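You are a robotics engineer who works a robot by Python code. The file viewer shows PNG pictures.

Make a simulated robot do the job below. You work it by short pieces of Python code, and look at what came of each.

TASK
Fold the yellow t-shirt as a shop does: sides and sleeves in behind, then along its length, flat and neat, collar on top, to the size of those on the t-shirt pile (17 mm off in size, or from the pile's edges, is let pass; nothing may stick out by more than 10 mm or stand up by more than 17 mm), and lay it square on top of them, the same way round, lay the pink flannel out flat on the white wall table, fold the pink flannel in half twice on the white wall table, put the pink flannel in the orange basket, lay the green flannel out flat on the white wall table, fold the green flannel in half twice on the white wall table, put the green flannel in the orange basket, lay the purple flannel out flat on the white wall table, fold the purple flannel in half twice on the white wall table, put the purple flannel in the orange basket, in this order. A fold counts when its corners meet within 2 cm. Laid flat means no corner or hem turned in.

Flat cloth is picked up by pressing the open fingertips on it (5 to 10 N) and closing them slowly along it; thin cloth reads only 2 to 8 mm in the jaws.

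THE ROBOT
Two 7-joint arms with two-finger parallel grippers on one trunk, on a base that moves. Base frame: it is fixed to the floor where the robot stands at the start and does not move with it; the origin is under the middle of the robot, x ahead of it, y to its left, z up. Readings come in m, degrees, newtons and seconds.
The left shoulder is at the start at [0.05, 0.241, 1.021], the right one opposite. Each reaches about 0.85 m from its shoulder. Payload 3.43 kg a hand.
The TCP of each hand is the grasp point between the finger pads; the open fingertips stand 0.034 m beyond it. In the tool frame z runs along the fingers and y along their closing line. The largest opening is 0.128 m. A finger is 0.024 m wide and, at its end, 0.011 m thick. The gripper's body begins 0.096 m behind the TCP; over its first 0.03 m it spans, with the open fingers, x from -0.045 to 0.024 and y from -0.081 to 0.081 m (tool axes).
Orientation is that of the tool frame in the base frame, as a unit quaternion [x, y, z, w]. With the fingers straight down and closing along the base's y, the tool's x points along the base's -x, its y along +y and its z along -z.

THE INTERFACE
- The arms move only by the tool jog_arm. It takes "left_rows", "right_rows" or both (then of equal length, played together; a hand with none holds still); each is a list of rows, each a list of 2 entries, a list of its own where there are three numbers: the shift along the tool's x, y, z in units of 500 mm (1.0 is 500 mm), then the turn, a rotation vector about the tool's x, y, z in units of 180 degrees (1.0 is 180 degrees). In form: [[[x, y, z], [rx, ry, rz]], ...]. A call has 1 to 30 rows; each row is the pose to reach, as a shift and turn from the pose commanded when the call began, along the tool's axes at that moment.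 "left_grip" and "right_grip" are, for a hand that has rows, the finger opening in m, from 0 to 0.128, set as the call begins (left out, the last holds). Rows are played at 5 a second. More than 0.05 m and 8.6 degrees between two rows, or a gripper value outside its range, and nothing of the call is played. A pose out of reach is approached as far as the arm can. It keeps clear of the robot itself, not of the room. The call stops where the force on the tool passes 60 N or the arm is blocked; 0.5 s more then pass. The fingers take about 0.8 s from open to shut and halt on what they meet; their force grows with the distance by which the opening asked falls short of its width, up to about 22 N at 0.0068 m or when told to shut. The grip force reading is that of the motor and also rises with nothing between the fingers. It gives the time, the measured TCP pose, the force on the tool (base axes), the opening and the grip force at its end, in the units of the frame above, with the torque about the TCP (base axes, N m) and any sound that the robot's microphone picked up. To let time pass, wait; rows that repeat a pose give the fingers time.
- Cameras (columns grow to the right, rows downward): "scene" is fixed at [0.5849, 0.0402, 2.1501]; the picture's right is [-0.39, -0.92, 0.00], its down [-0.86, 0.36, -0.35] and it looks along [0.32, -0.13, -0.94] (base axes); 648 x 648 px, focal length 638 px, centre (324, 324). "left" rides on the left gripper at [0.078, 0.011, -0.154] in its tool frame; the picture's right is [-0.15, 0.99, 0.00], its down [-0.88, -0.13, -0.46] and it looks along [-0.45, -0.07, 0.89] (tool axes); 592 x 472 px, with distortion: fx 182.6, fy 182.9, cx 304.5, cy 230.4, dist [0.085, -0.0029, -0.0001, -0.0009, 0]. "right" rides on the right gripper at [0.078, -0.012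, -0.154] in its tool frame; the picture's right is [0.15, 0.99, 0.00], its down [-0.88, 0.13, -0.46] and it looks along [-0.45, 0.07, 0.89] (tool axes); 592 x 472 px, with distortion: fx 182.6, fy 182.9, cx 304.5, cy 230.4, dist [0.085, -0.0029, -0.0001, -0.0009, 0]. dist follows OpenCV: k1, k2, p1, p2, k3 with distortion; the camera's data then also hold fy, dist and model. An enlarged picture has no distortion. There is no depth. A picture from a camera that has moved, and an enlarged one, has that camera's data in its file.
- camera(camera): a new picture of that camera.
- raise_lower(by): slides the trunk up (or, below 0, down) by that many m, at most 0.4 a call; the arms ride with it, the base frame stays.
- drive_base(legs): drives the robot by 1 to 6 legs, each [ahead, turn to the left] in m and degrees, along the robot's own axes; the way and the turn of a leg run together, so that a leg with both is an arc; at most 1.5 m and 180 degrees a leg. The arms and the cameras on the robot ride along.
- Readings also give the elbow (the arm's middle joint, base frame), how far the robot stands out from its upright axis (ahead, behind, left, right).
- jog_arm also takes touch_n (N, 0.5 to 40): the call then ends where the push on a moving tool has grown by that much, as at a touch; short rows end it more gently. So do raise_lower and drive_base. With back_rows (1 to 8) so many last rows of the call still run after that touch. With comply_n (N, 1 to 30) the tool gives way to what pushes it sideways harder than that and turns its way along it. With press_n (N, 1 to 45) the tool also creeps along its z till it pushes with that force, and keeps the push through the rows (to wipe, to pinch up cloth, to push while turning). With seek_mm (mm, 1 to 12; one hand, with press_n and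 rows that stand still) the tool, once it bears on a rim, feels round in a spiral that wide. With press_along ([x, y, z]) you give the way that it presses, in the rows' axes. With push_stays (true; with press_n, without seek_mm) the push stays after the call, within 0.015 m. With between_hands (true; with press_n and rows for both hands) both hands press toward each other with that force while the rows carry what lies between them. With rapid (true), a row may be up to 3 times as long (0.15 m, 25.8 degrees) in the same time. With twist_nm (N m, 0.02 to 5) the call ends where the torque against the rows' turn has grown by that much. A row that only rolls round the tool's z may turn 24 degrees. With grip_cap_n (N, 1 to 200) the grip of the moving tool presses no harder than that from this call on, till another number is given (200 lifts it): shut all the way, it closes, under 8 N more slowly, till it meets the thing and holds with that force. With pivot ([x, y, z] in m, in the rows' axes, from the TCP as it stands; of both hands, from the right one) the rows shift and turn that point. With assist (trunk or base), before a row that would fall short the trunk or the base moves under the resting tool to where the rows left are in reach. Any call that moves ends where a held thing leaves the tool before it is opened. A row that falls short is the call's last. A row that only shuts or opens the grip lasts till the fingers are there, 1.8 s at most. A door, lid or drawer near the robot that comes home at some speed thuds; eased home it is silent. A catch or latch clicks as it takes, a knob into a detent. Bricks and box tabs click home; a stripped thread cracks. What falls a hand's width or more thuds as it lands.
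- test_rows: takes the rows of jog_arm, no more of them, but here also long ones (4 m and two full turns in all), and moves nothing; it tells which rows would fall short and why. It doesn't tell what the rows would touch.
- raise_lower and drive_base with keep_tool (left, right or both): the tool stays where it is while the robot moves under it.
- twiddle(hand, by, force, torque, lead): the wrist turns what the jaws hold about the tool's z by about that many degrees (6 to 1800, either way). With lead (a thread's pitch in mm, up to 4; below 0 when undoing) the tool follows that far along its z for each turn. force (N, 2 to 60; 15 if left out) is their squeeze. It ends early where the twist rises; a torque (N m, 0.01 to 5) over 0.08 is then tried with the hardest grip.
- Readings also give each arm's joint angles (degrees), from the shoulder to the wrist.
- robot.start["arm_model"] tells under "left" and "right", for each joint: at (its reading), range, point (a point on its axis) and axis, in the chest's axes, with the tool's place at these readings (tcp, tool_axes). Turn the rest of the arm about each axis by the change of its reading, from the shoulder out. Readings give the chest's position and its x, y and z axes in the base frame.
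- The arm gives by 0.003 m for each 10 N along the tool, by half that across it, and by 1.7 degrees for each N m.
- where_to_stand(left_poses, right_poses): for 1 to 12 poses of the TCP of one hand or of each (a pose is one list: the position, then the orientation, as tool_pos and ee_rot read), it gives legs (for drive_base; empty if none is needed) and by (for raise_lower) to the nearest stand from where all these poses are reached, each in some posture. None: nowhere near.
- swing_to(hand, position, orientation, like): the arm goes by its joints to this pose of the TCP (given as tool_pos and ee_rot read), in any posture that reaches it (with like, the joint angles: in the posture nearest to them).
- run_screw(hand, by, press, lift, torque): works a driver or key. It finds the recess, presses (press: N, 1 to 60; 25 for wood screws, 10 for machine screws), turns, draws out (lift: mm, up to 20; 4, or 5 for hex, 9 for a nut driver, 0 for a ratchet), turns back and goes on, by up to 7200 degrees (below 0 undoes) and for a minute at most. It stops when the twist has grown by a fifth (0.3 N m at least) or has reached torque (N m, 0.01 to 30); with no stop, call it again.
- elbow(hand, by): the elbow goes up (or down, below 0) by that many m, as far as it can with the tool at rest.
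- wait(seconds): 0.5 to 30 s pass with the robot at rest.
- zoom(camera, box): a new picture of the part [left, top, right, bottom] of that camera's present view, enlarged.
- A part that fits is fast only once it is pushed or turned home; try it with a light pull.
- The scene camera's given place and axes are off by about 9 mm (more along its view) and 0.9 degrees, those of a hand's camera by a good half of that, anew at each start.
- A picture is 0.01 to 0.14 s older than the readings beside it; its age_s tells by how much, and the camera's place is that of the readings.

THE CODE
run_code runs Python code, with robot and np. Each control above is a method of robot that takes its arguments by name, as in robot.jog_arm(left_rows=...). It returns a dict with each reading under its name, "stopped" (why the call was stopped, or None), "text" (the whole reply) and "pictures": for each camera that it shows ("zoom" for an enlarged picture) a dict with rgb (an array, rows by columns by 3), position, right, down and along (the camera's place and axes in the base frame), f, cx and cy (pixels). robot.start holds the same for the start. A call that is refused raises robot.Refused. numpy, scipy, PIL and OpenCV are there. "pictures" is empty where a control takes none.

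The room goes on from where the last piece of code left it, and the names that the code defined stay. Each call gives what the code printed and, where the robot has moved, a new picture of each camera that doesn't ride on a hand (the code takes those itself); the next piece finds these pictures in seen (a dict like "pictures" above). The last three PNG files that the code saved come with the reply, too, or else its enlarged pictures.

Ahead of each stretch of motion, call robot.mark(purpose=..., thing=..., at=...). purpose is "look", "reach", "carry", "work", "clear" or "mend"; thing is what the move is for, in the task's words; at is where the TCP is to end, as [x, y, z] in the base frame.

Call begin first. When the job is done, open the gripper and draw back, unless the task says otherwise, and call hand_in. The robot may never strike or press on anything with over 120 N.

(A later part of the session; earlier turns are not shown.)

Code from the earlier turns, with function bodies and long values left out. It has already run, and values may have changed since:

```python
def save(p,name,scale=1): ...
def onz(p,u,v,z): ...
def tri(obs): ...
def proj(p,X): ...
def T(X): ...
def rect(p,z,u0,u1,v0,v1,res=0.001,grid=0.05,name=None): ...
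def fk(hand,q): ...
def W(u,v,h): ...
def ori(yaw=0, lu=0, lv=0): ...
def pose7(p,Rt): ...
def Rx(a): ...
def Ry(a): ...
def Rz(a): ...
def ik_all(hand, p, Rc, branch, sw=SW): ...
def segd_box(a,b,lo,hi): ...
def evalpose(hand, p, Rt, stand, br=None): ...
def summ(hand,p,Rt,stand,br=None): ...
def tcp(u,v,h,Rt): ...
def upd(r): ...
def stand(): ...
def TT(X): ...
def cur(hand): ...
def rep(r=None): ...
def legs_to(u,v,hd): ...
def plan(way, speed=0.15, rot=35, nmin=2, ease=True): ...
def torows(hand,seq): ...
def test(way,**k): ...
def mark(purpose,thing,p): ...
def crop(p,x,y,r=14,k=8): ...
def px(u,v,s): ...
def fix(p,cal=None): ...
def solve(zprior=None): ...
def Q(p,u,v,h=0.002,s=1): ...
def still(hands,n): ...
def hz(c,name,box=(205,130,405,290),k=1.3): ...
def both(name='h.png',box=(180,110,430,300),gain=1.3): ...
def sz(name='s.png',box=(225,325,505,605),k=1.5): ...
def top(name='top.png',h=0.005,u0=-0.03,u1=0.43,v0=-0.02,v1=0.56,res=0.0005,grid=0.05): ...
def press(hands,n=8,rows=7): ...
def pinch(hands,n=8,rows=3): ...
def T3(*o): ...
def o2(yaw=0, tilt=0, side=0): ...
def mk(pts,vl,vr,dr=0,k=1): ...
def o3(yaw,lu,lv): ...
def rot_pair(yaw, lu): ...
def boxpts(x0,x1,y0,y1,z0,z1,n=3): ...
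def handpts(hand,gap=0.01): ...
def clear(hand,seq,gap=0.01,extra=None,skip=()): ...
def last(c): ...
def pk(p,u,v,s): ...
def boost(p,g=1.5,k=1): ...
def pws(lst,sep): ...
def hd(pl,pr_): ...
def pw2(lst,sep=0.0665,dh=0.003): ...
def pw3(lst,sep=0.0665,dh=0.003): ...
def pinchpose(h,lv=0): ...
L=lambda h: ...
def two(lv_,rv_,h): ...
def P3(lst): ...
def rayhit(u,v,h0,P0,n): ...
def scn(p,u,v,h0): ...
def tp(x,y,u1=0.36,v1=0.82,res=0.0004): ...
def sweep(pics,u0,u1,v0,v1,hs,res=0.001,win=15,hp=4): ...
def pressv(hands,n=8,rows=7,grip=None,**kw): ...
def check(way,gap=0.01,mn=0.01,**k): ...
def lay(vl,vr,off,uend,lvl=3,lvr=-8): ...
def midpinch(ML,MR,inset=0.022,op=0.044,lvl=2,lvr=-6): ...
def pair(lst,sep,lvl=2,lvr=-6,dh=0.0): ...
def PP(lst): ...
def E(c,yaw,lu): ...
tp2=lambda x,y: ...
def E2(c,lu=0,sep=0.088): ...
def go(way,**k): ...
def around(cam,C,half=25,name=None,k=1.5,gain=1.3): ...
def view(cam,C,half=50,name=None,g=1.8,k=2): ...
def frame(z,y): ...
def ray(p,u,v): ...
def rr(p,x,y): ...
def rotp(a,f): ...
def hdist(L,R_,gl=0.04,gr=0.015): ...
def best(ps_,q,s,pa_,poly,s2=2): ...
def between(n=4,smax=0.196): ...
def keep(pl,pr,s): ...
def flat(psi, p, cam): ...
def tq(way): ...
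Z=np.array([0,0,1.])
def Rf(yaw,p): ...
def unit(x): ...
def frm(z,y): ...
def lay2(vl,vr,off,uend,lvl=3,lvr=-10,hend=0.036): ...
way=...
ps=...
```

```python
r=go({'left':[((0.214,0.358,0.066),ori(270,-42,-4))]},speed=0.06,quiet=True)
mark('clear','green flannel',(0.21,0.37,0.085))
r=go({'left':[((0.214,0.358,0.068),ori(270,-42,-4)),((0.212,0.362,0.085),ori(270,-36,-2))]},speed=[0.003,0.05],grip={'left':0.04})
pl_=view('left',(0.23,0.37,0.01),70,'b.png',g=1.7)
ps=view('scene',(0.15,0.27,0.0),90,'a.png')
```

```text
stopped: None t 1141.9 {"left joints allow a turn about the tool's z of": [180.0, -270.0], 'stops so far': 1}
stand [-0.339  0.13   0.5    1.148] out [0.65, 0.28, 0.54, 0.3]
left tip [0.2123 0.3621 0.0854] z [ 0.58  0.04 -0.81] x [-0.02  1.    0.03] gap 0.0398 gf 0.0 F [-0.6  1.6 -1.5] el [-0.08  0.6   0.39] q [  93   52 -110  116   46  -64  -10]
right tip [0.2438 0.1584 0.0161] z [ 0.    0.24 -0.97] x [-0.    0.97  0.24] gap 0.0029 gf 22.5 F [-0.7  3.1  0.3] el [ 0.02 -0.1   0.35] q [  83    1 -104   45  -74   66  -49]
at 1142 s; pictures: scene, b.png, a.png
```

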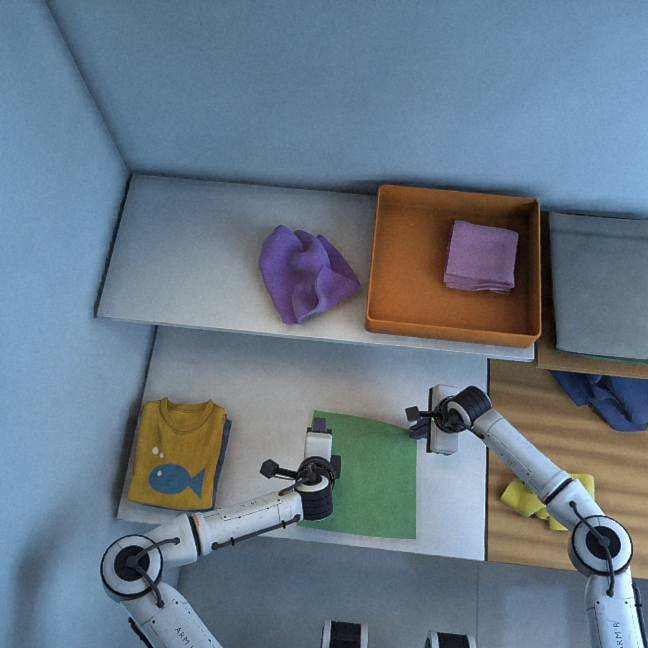

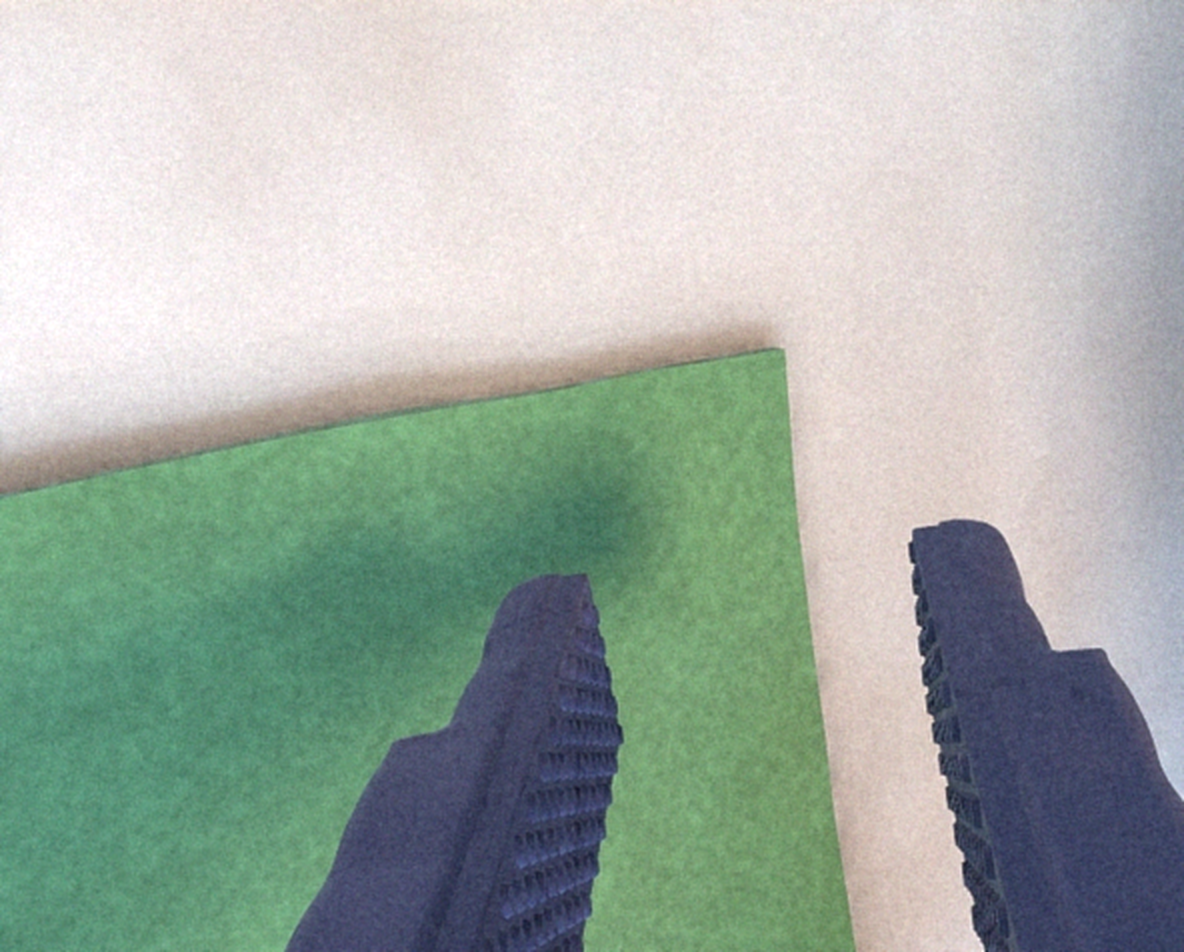

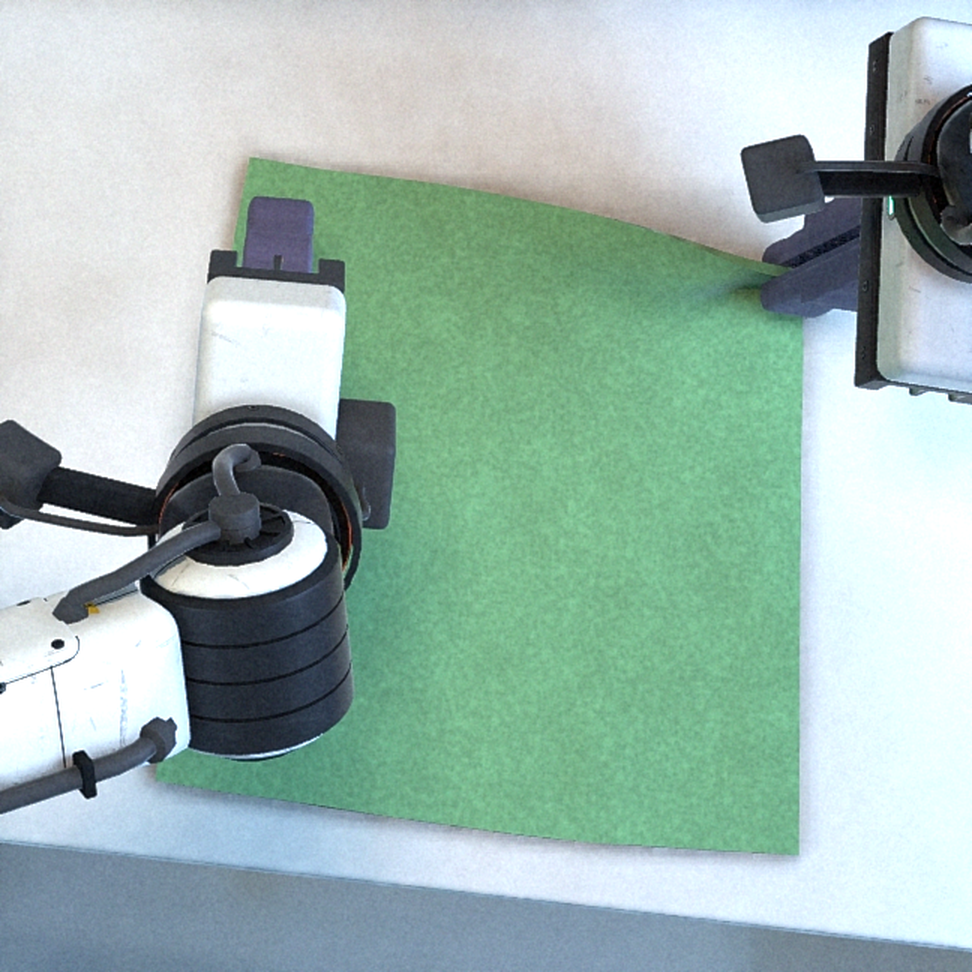

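```python
mark('clear','green flannel',(0.245,0.16,0.07))
way={'left':[((0.214,0.362,0.085),ori(270,-33,-1)),((0.225,0.366,0.078),ori(270,-18,1)),((0.24,0.37,0.07),ori(270,-3,2))],'right':[((0.246,0.158,0.019),ori(-90,0,-14)),((0.25,0.16,0.045),ori(-90,-2,-12)),((0.243,0.167,0.07),ori(-90,-3,-8))]}
if check(way,0.04):
    r=go(way,speed=[0.006,0.06,0.06],grip={'right':0.04})
    r=upd(robot.wait(seconds=1.5))
    pl_=view('left',(0.22,0.36,0.01),90,'b.png',g=1.6)
    pr_=view('right',(0.2,0.2,0.01),150,'c.png',g=1.6)
    ps=view('scene',(0.15,0.27,0.0),90,'a.png')
```

```text
left {'shelf': (0.04, 'wrist', 6)}
right {'shelf': (0.031, 'wrist', 2)}
hands 0.089 6 of 7
7 rows; every row is in reach
stopped: None t 1144.4 {"left joints allow a turn about the tool's z of": [110.0, -230.0], "right joints allow a turn about the tool's z of": [220.0, -130.0], 'stops so far': 1}
stand [-0.339  0.13   0.5    1.148] out [0.64, 0.28, 0.47, 0.29]
left tip [0.2397 0.3704 0.0698] z [ 0.06 -0.03 -1.  ] x [ 0.01  1.   -0.03] gap 0.0398 gf 0.0 F [1.  2.1 2.6] el [-0.03  0.54  0.4 ] q [  92   35 -104   72   95  -75  -54]
right tip [0.2436 0.1672 0.0698] z [ 0.05  0.14 -0.99] x [-0.01  0.99  0.14] gap 0.04 gf 0.1 F [-2.1  0.8 -0.1] el [ 0.02 -0.08  0.39] q [  91   -2 -105   48  -76   71  -42]
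at 1146 s; pictures: scene, b.png, c.png, a.png
```

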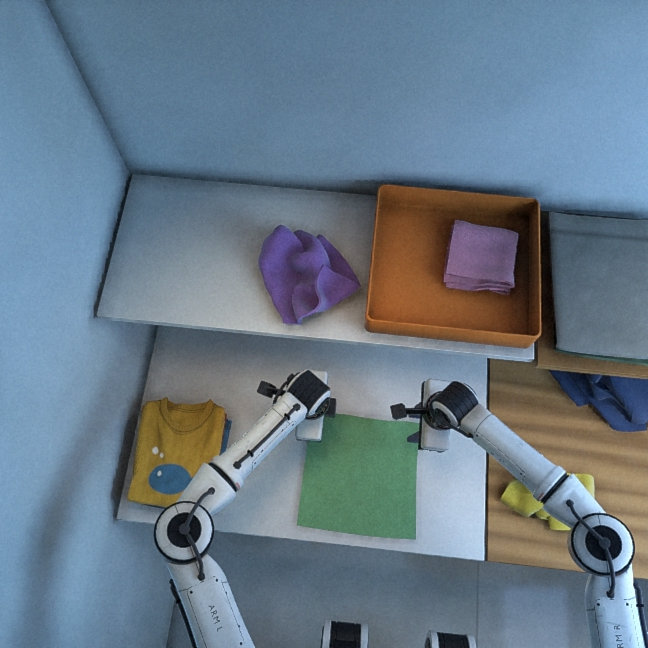

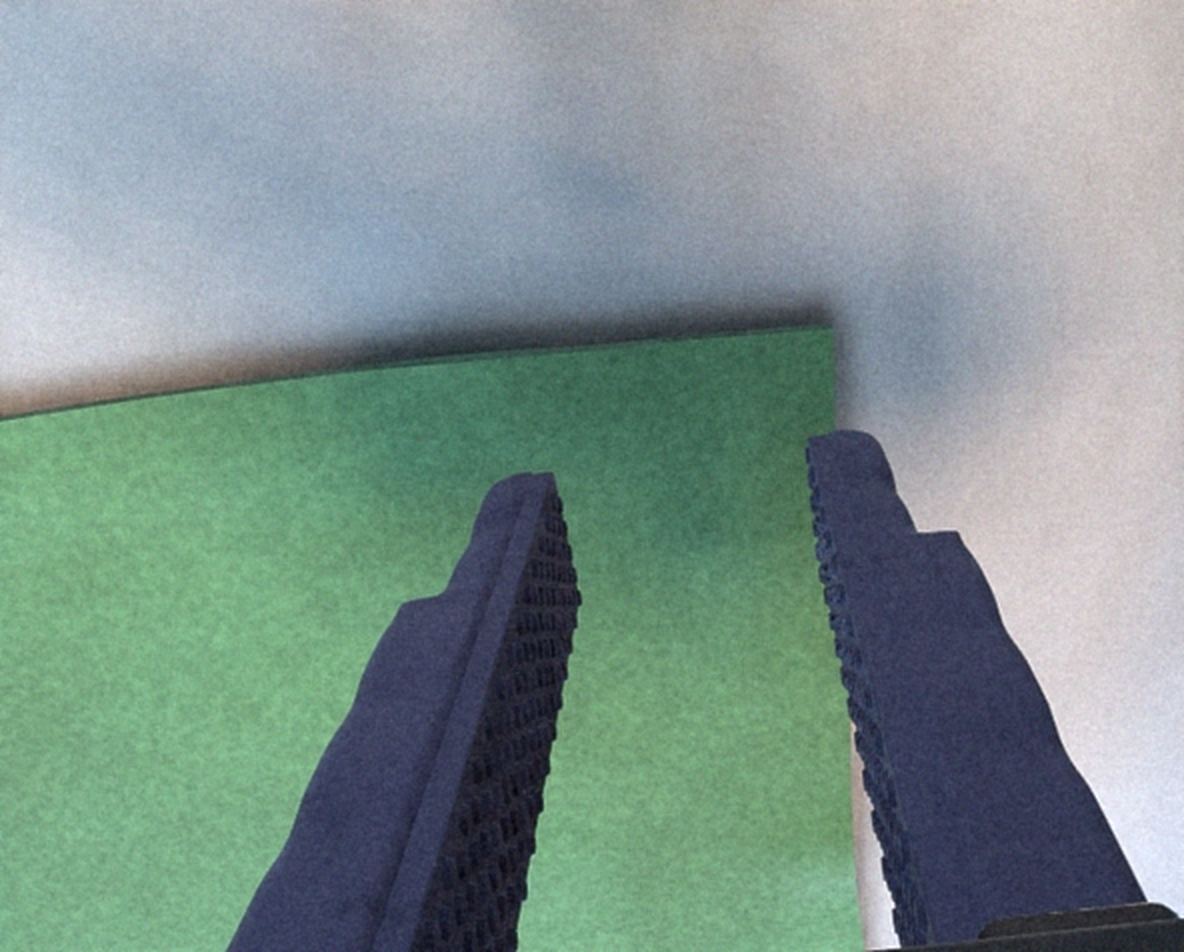

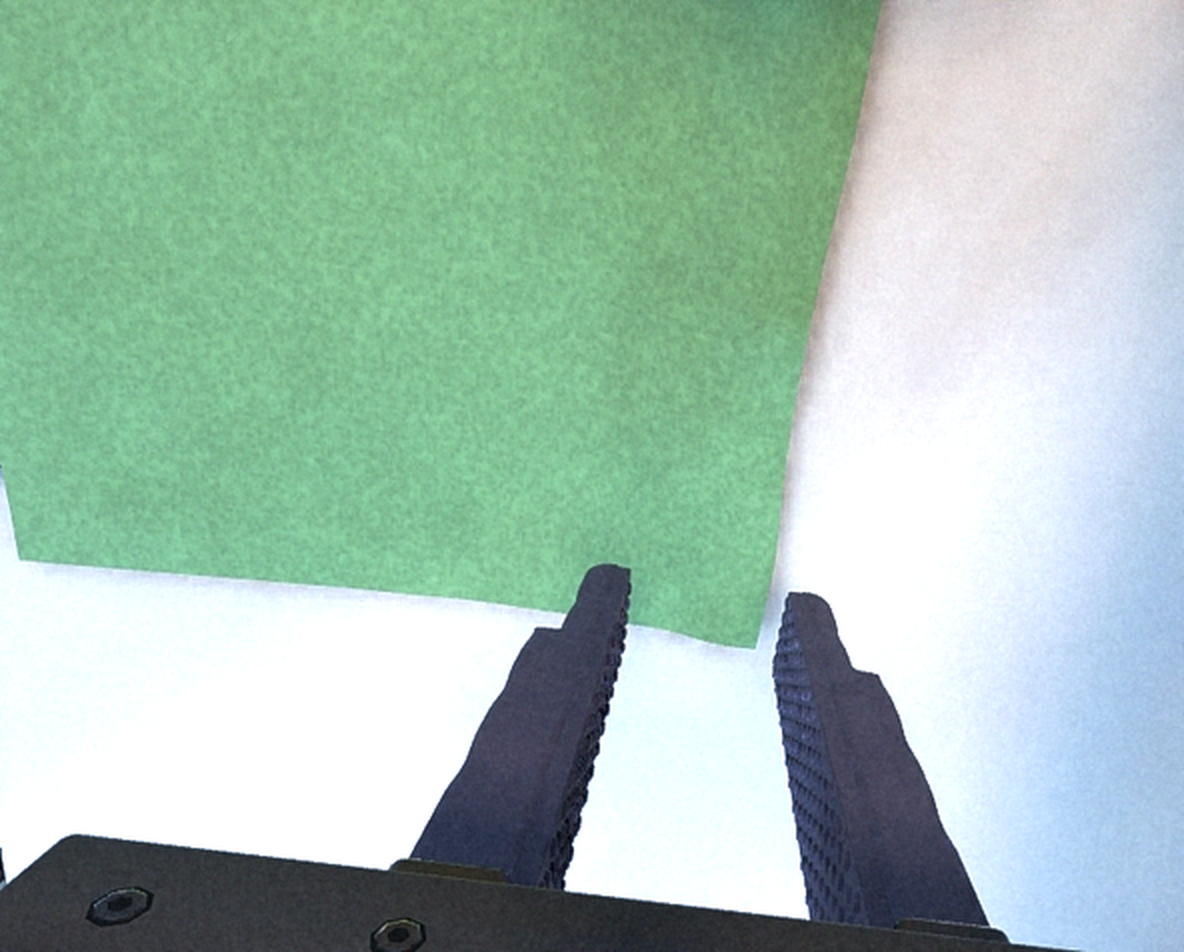

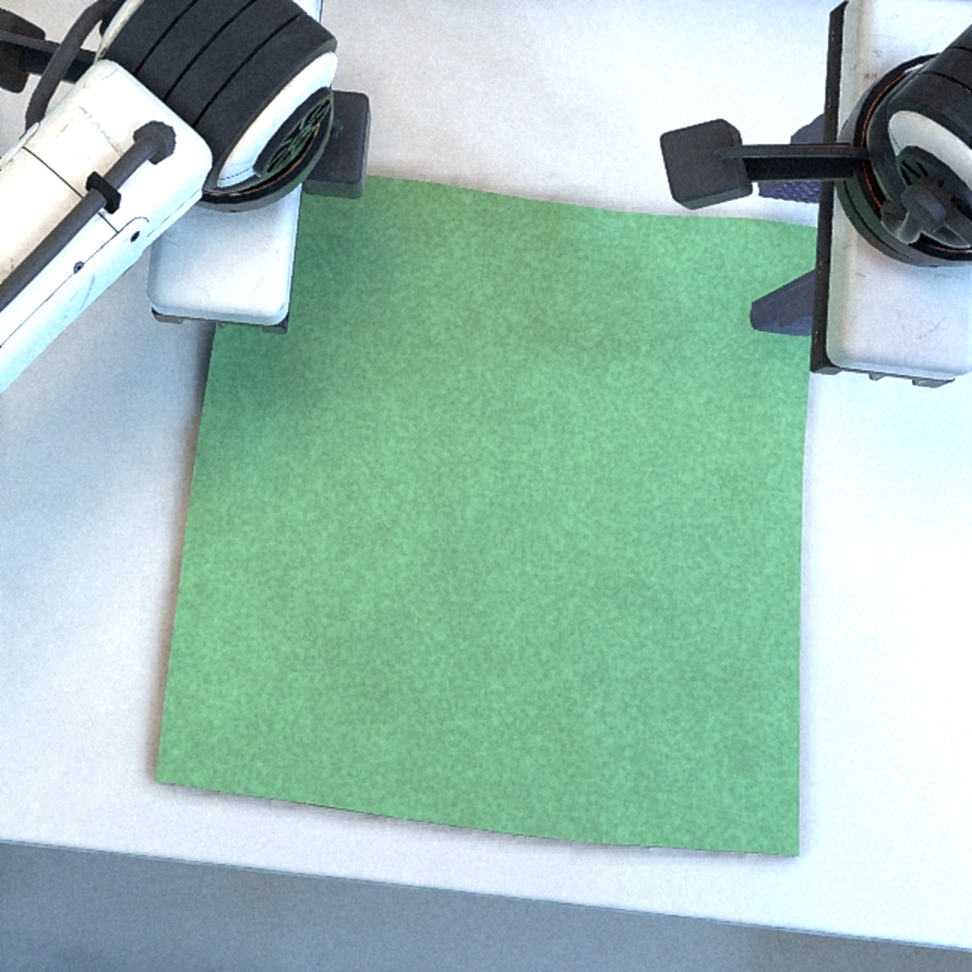

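```python
hh=0.007
print('NL',Q(ps,157,779,hh,1.5),'NR',Q(ps,798,855,hh,1.5),'NR r',Q(pr_,20,559,hh,2))
print('FL',Q(pl_,833,330,hh,2),Q(pl_,838,520,hh,2),Q(pl_,853,780,hh,2),'left hem',Q(pl_,400,368,hh,2),Q(pl_,0,420,hh,2))
print('FR',Q(pr_,755,648,hh,2),Q(pr_,775,560,hh,2),Q(pr_,800,380,hh,2),Q(pr_,880,0,hh,2),'right hem',Q(pr_,400,595,hh,2))
print('scene far',Q(ps,372,176,hh,1.5),Q(ps,600,209,hh,1.5),Q(ps,815,227,hh,1.5),'sides',Q(ps,188,500,hh,1.5),Q(ps,802,540,hh,1.5),'near mid',Q(ps,480,829,hh,1.5))
```

```text
NL [0.0274 0.3896 0.007 ] NR [0.0257 0.1428 0.007 ] NR r [0.0259 0.1437 0.007 ]
FL [0.2738 0.3816 0.007 ] [0.2712 0.3396 0.007 ] [0.2688 0.2692 0.007 ] left hem [0.1859 0.3879 0.007 ] [0.1041 0.3903 0.007 ]
FR [0.2685 0.1452 0.007 ] [0.2701 0.1772 0.007 ] [0.2678 0.235  0.007 ] [0.2715 0.3347 0.007 ] right hem [0.1455 0.1479 0.007 ]
scene far [0.2711 0.3306 0.007 ] [0.2672 0.2367 0.007 ] [0.269  0.1491 0.007 ] sides [0.1335 0.3902 0.007 ] [0.1436 0.1476 0.007 ] near mid [0.0223 0.2644 0.007 ]
at 1146 s; pictures: none, as the robot has not moved
```

```python
def fold1(pl,pr,el,er,lean=-38,lvl=2,lvr=-6):
    # pl,pr pinch points; el,er end points of the tips
    pl,pr,el,er=map(np.array,(pl,pr,el,er));out={'left':[],'right':[]}
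    for s,h,f in[(0.05,0.045,0.0),(0.23,0.08,0.15),(0.5,0.094,0.4),(0.76,0.078,0.7),(0.93,0.047,0.93),(1,0.024,1)]:
        for hnd,a,b_,yw,lv in(('left',pl,el,270,lvl),('right',pr,er,-90,lvr)):
            p=a+(b_-a)*s;out[hnd].append((np.array([p[0],p[1],h]),ori(yw,lean*f,lv)))
    return out
pL=np.array([0.2505,0.3635,0.006]);pR=np.array([0.2475,0.163,0.006])
for lean in(-42,-38,-34):
    w=fold1(pL,pR,(0.084,0.3645,0),(0.082,0.1625,0),lean)
    w={'left':[(pL,ori(270,0,2))]+w['left']+[((0.05,0.3645,0.035),ori(270,lean+10,2)),((0.02,0.3645,0.05),ori(270,lean+20,2))],'right':[(pR,ori(-90,0,-6))]+w['right']+[((0.05,0.1625,0.035),ori(-90,lean+10,-6)),((0.02,0.1625,0.05),ori(-90,lean+20,-6))]}
    print(lean);check(w,0.036)
```

```text
-42
left {'shelf': (0.029, 'wrist', 3)}
right {'shelf': (0.033, 'wrist', 3)}
hands 0.08 3 of 17
17 rows; every row is in reach
-38
left {'shelf': (0.028, 'wrist', 3)}
right {'shelf': (0.031, 'wrist', 3)}
hands 0.08 3 of 16
16 rows; every row is in reach
-34
left {'shelf': (0.028, 'wrist', 3)}
right {'shelf': (0.031, 'wrist', 3)}
hands 0.08 3 of 16
16 rows; every row is in reach
at 1146 s; pictures: scene
```

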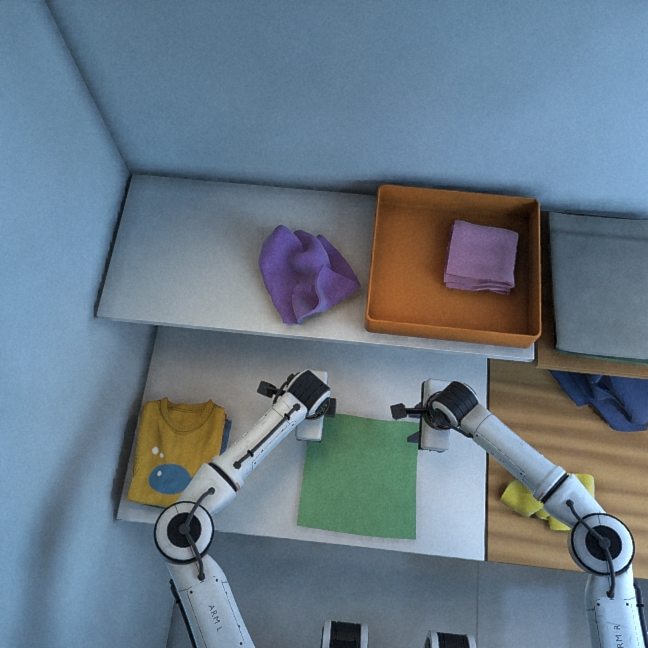

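```python
mark('reach','green flannel',tuple(pL))
r=go({'left':[(pL+0.03*Z,ori(270,0,2)),(pL+0.006*Z,ori(270,0,2))],'right':[(pR+0.03*Z,ori(-90,0,-6)),(pR+0.007*Z,ori(-90,0,-6))]},speed=0.08,grip={'left':0.036,'right':0.036},quiet=True)
mark('work','green flannel',tuple(pL))
press(['left','right'],8,7);r=pinch(['left','right'],8,3)
pl_=view('left',tuple(pL),60,'b.png',g=1.8)
pr_=view('right',tuple(pR),70,'c.png',g=1.8)
ps=view('scene',(0.15,0.27,0.0),90,'a.png')
```

```text
stopped: None t 1148.9 {'left_mean force': [2.24, 0.91, 4.78], 'right_mean force': [0.23, 1.75, 5.27], "left joints allow a turn about the tool's z of": [110.0, -230.0], "right joints allow a turn about the tool's z of": [220.0, -120.0], 'stops so far': 1}
stand [-0.339  0.13   0.5    1.143] out [0.66, 0.28, 0.44, 0.3]
left tip [0.2502 0.363  0.0068] z [-0.   -0.04 -1.  ] x [ 0.    1.   -0.04] gap 0.0356 gf 0.1 F [1.8 2.3 7.8] el [-0.01  0.5   0.36] q [  86   28 -106   58   99  -72  -61]
right tip [0.2476 0.1635 0.0067] z [ 0.    0.11 -0.99] x [-0.    0.99  0.11] gap 0.036 gf 0.3 F [-0.7  1.8  7.2] el [ 0.01 -0.04  0.34] q [  83  -10 -106   31  -76   72  -51]
stopped: None t 1154.5 {'left_mean force': [3.22, 0.79, 7.85], 'right_mean force': [-2.13, 1.71, 7.93], "left joints allow a turn about the tool's z of": [110.0, -230.0], "right joints allow a turn about the tool's z of": [220.0, -120.0], 'stops so far': 1}
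stand [-0.339  0.13   0.5    1.143] out [0.66, 0.28, 0.44, 0.3]
left tip [0.2502 0.3625 0.0067] z [ 0.   -0.04 -1.  ] x [-0.    1.   -0.04] gap 0.0034 gf 21.8 F [2.3 2.2 7.8] el [-0.01  0.5   0.36] q [  86   28 -106   58   98  -72  -61]
right tip [0.2473 0.1646 0.0067] z [ 0.01  0.1  -0.99] x [0.01 0.99 0.1 ] gap 0.0 gf 3.0 F [-2.7  0.5  7.9] el [ 0.01 -0.04  0.34] q [  83  -10 -106   30  -76   72  -50]
at 1155 s; pictures: scene, b.png, c.png, a.png
```

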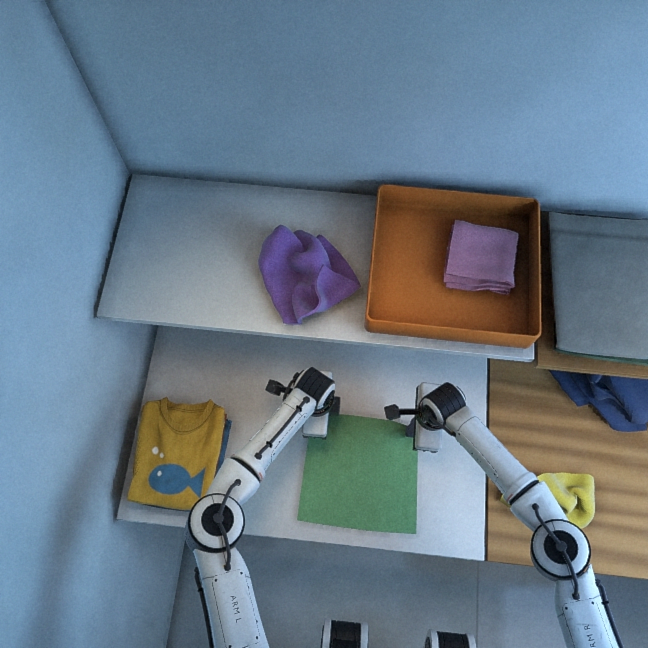

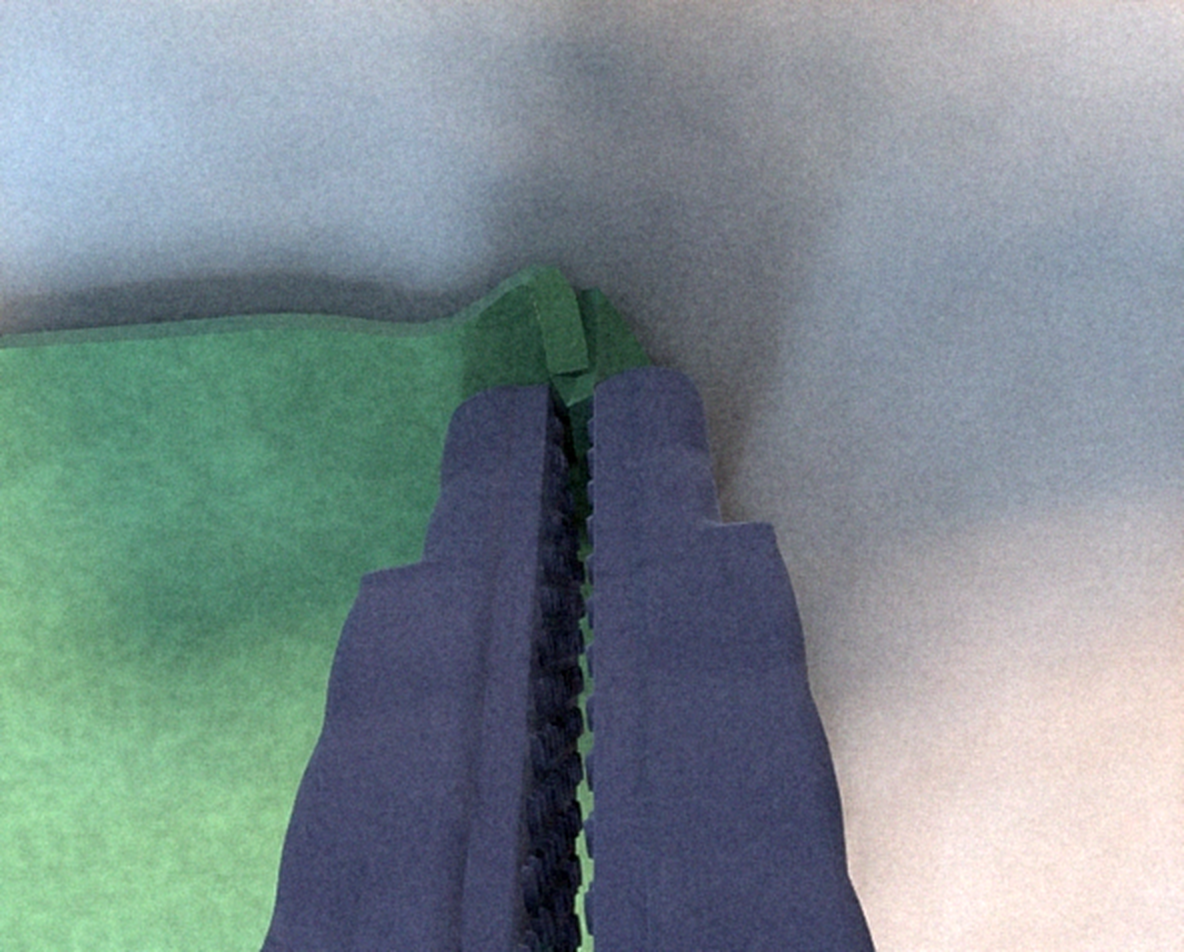

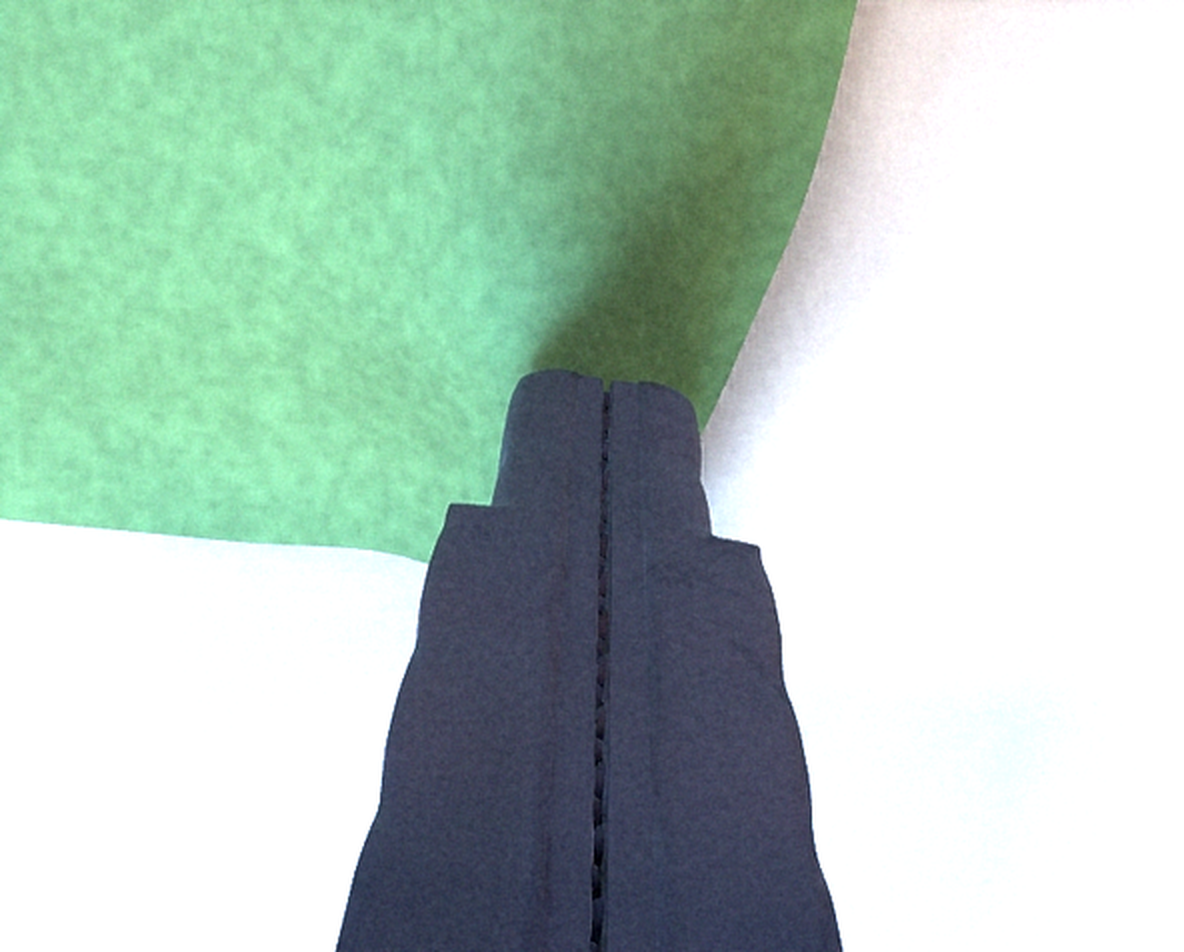

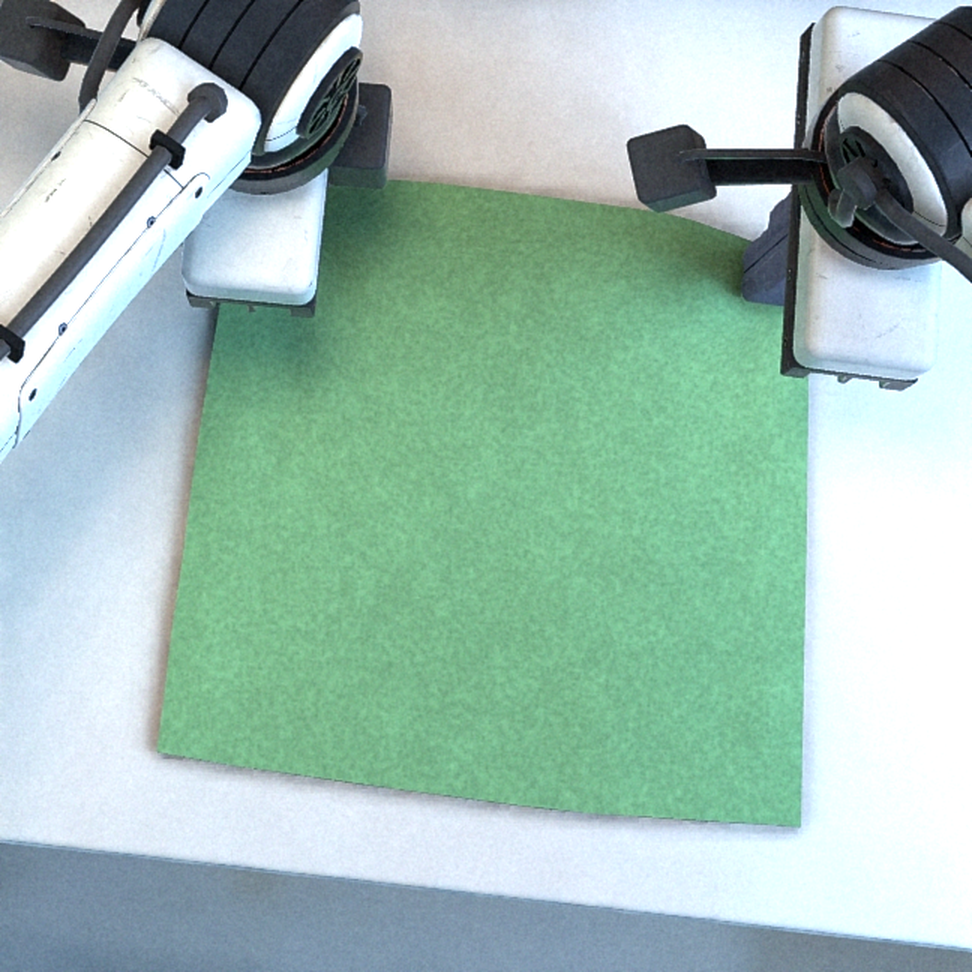

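```python
print(r['text'][:1500])
pr_=view('right',tuple(pR+[0,0.005,0.005]),28,'c.png',g=3.0)
ps=view('scene',tuple(pR),22,'a.png')
```

```text
t: 1154.5
left_tool_pos: [0.8754, -0.0717, 0.7982]
left_ee_rot: [0.862, 0.507, -0.017, 0.011]
left_contact_force: [3.1, 0.8, 7.8]
left_mean force: [3.22, 0.79, 7.85]
left_moment: [0.16, 0.98, 0.05]
left_finger_gap: 0.0034
left_grasp_force: 21.8
left_joint angles: [86.0, 27.7, -105.8, 58.3, 98.5, -72.1, -60.8]
left_elbow: [0.716, 0.173, 1.118]
right_tool_pos: [0.7738, -0.2472, 0.7981]
right_ee_rot: [0.863, 0.503, 0.046, -0.024]
right_contact_force: [-2.1, 1.7, 7.9]
right_mean force: [-2.13, 1.71, 7.93]
right_moment: [-0.53, -0.29, -0.05]
right_finger_gap: 0.0
right_grasp_force: 3.0
right_joint angles: [82.7, -9.9, -106.1, 30.3, -76.2, 72.5, -50.4]
right_elbow: [0.472, -0.306, 1.099]
left joints allow a turn about the tool's z of: [110.0, -230.0]
right joints allow a turn about the tool's z of: [220.0, -120.0]
trunk travel left (down, up): [-0.316, 0.085]
robot x, y, heading: [0.2471, 0.0111, -28.7]
stands out: [0.66, 0.28, 0.44, 0.3]
chest position: [0.2457, 0.0105, 1.143]
chest axes: [[0.8765, -0.4814, 0.0017], [0.4814, 0.8765, 0.0003], [-0.0016, 0.0005, 1.0]]
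stops so far: 1
at 1155 s; pictures: c.png, a.png
```

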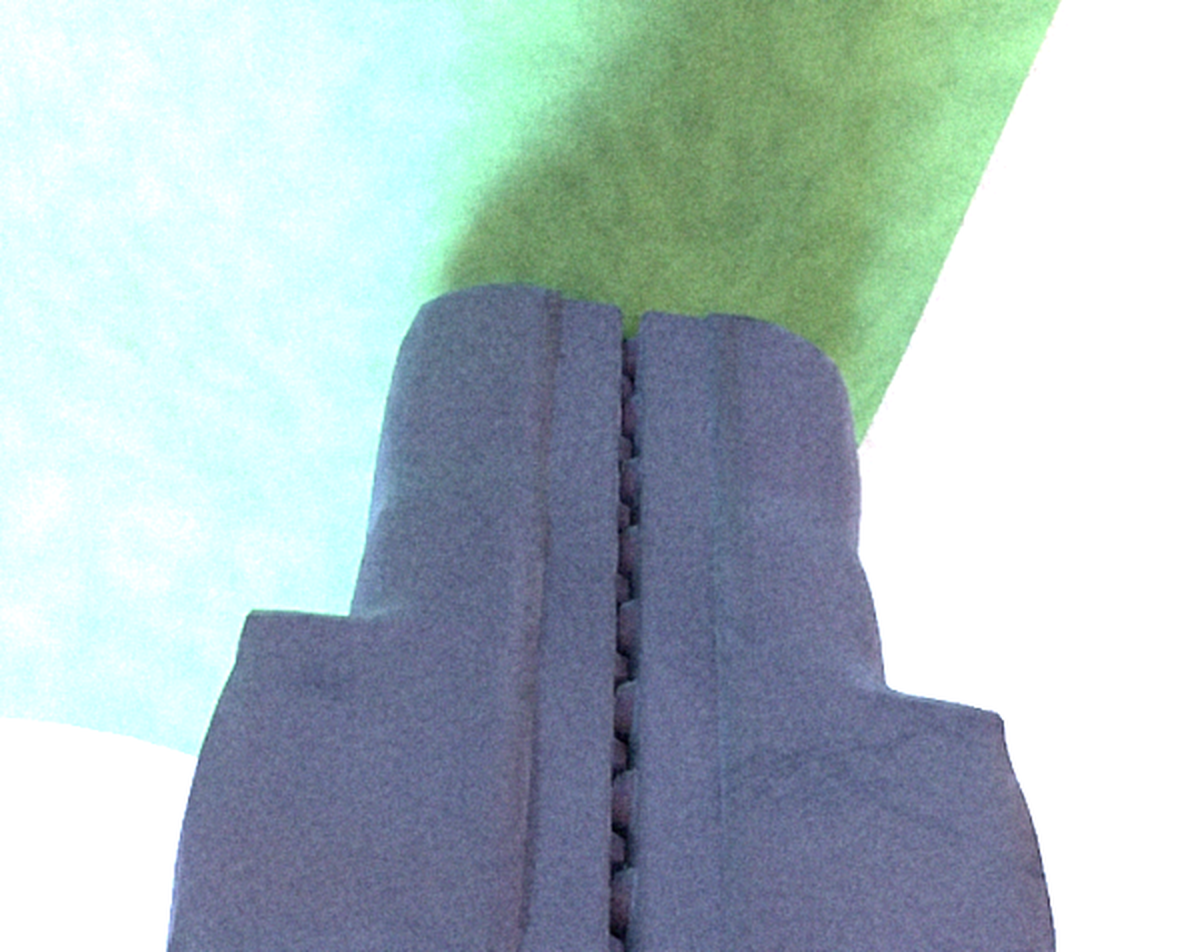

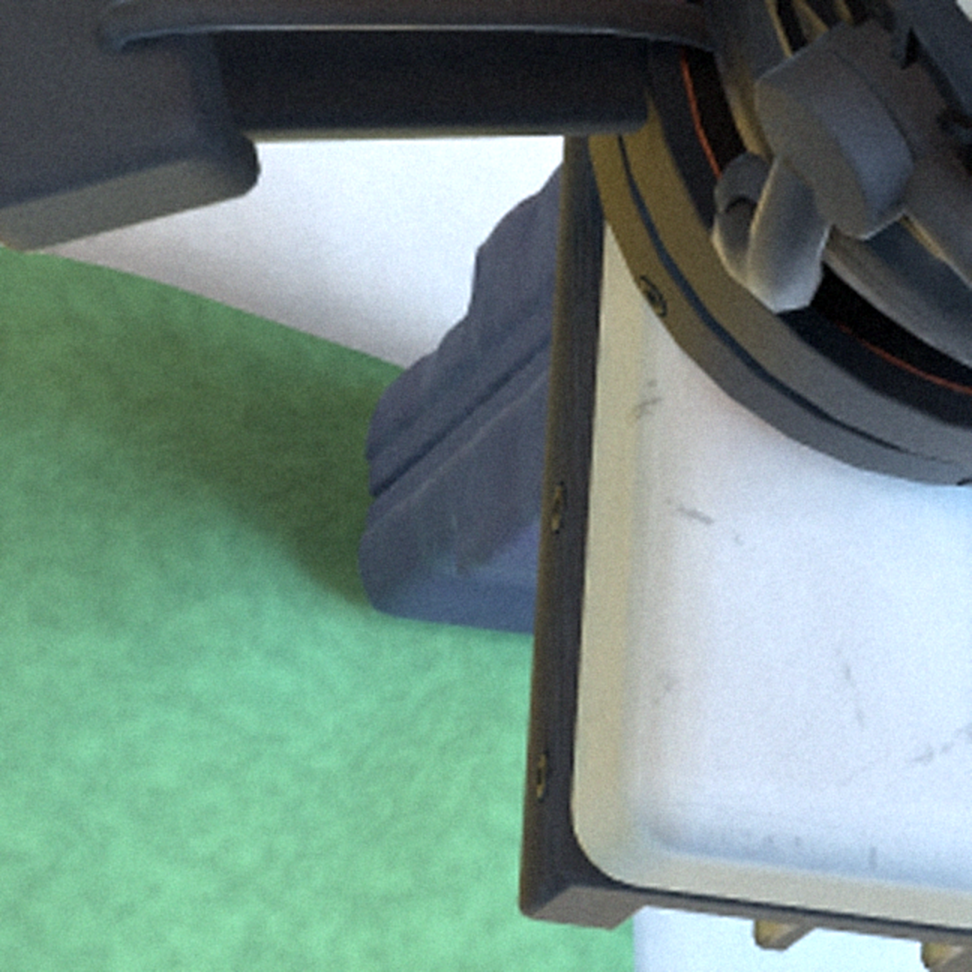

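```python
mark('mend','green flannel',(0.247,0.166,0.015))
r=go({'right':[((0.2473,0.1646,0.014),ori(-90,0,-5)),((0.247,0.166,0.016),ori(-90,0,-4))]},speed=[0.03,0.006],grip={'right':0.046})
pr_=view('right',tuple(pR),70,'c.png',g=1.8)
ps=view('scene',(0.15,0.27,0.0),90,'a.png')
```

```text
stopped: None t 1156.5 {"right joints allow a turn about the tool's z of": [220.0, -120.0], 'stops so far': 1}
stand [-0.339  0.13   0.5    1.143] out [0.66, 0.28, 0.44, 0.3]
left tip [0.2503 0.3625 0.0066] z [-0.   -0.04 -1.  ] x [-0.    1.   -0.04] gap 0.0034 gf 22.0 F [1.3 1.5 9.7] el [-0.01  0.5   0.36] q [  86   28 -106   58   98  -72  -61]
right tip [0.2468 0.166  0.0098] z [-0.01  0.07 -1.  ] x [-0.    1.    0.07] gap 0.0463 gf 0.0 F [-1.   2.9  2.1] el [ 0.01 -0.02  0.34] q [  82  -14 -106   24  -76   75  -53]
at 1157 s; pictures: scene, c.png, a.png
```

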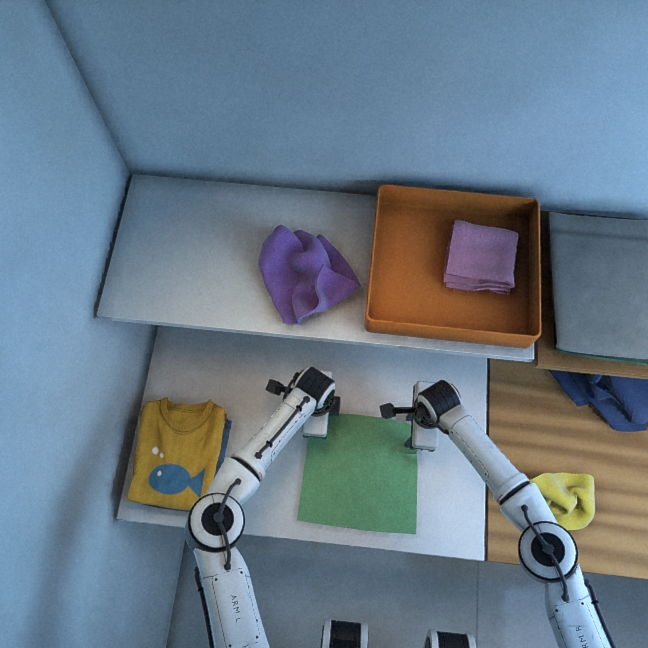

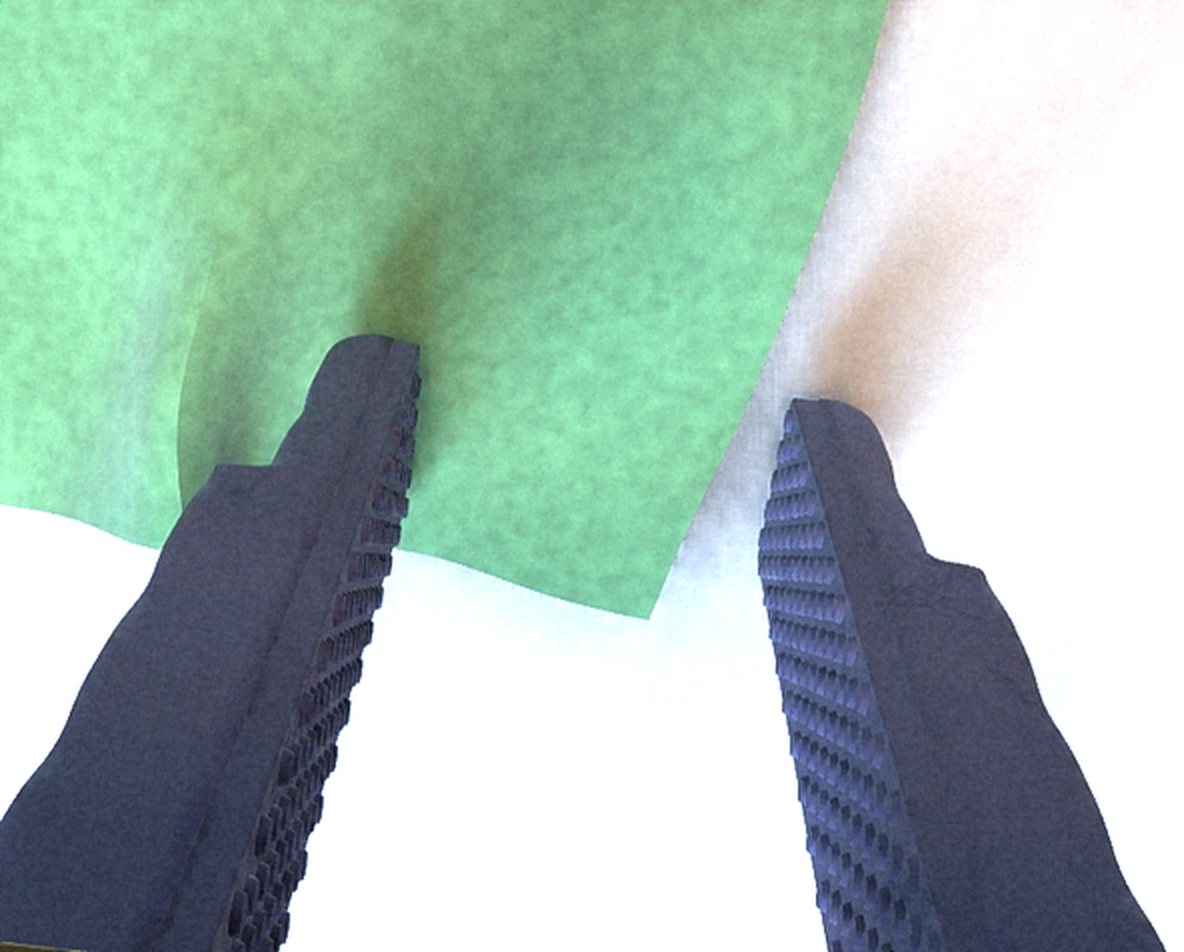

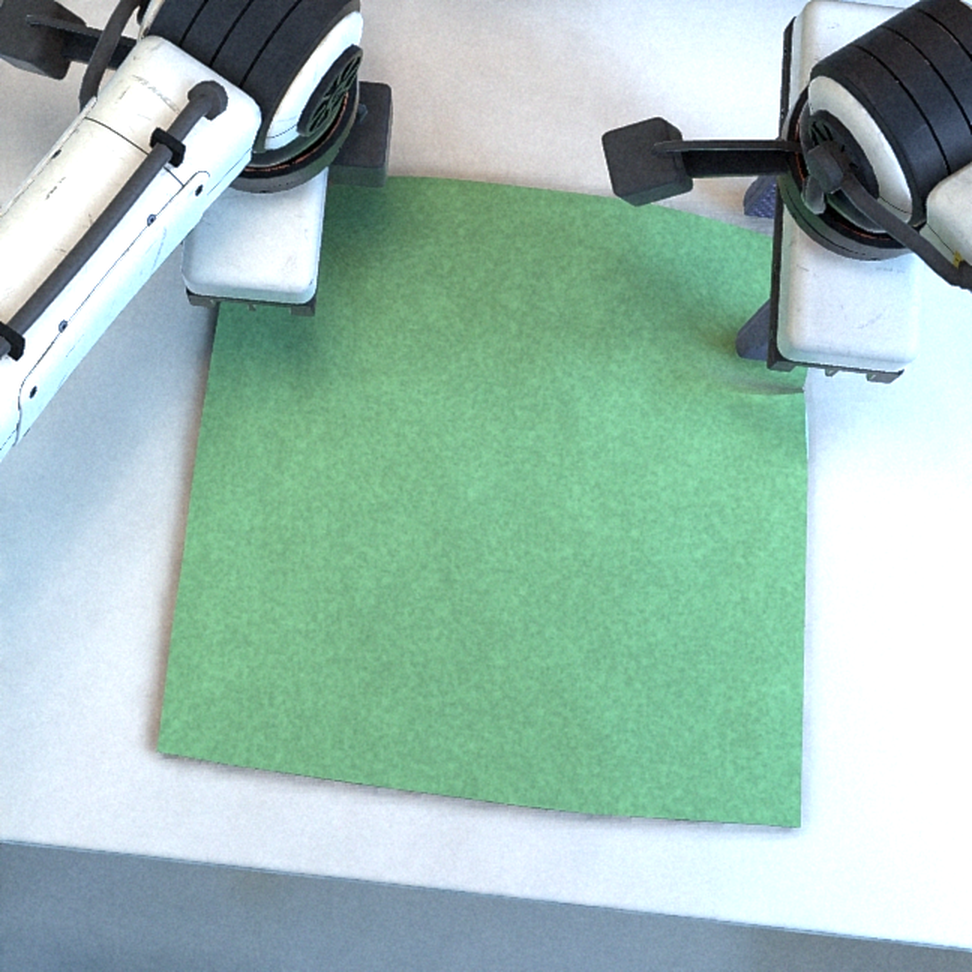

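```python
r=go({'right':[((0.246,0.165,0.022),ori(-90,0,-6))]},speed=0.04)
pr_=view('right',tuple(pR),70,'c.png',g=1.8)
```

```text
stopped: None t 1157.6 {"right joints allow a turn about the tool's z of": [220.0, -120.0], 'stops so far': 1}
stand [-0.339  0.13   0.5    1.143] out [0.66, 0.28, 0.44, 0.3]
left tip [0.2503 0.3625 0.0066] z [-0.   -0.04 -1.  ] x [-0.    1.   -0.04] gap 0.0034 gf 22.3 F [0.6 2.5 9.3] el [-0.01  0.5   0.36] q [  86   28 -106   58   98  -72  -61]
right tip [0.247  0.1644 0.022 ] z [ 0.    0.1  -0.99] x [-0.    0.99  0.1 ] gap 0.0464 gf 0.0 F [-1.2  0.8 -0.8] el [ 0.01 -0.04  0.35] q [  85   -9 -106   33  -76   74  -50]
at 1158 s; pictures: scene, c.png
```

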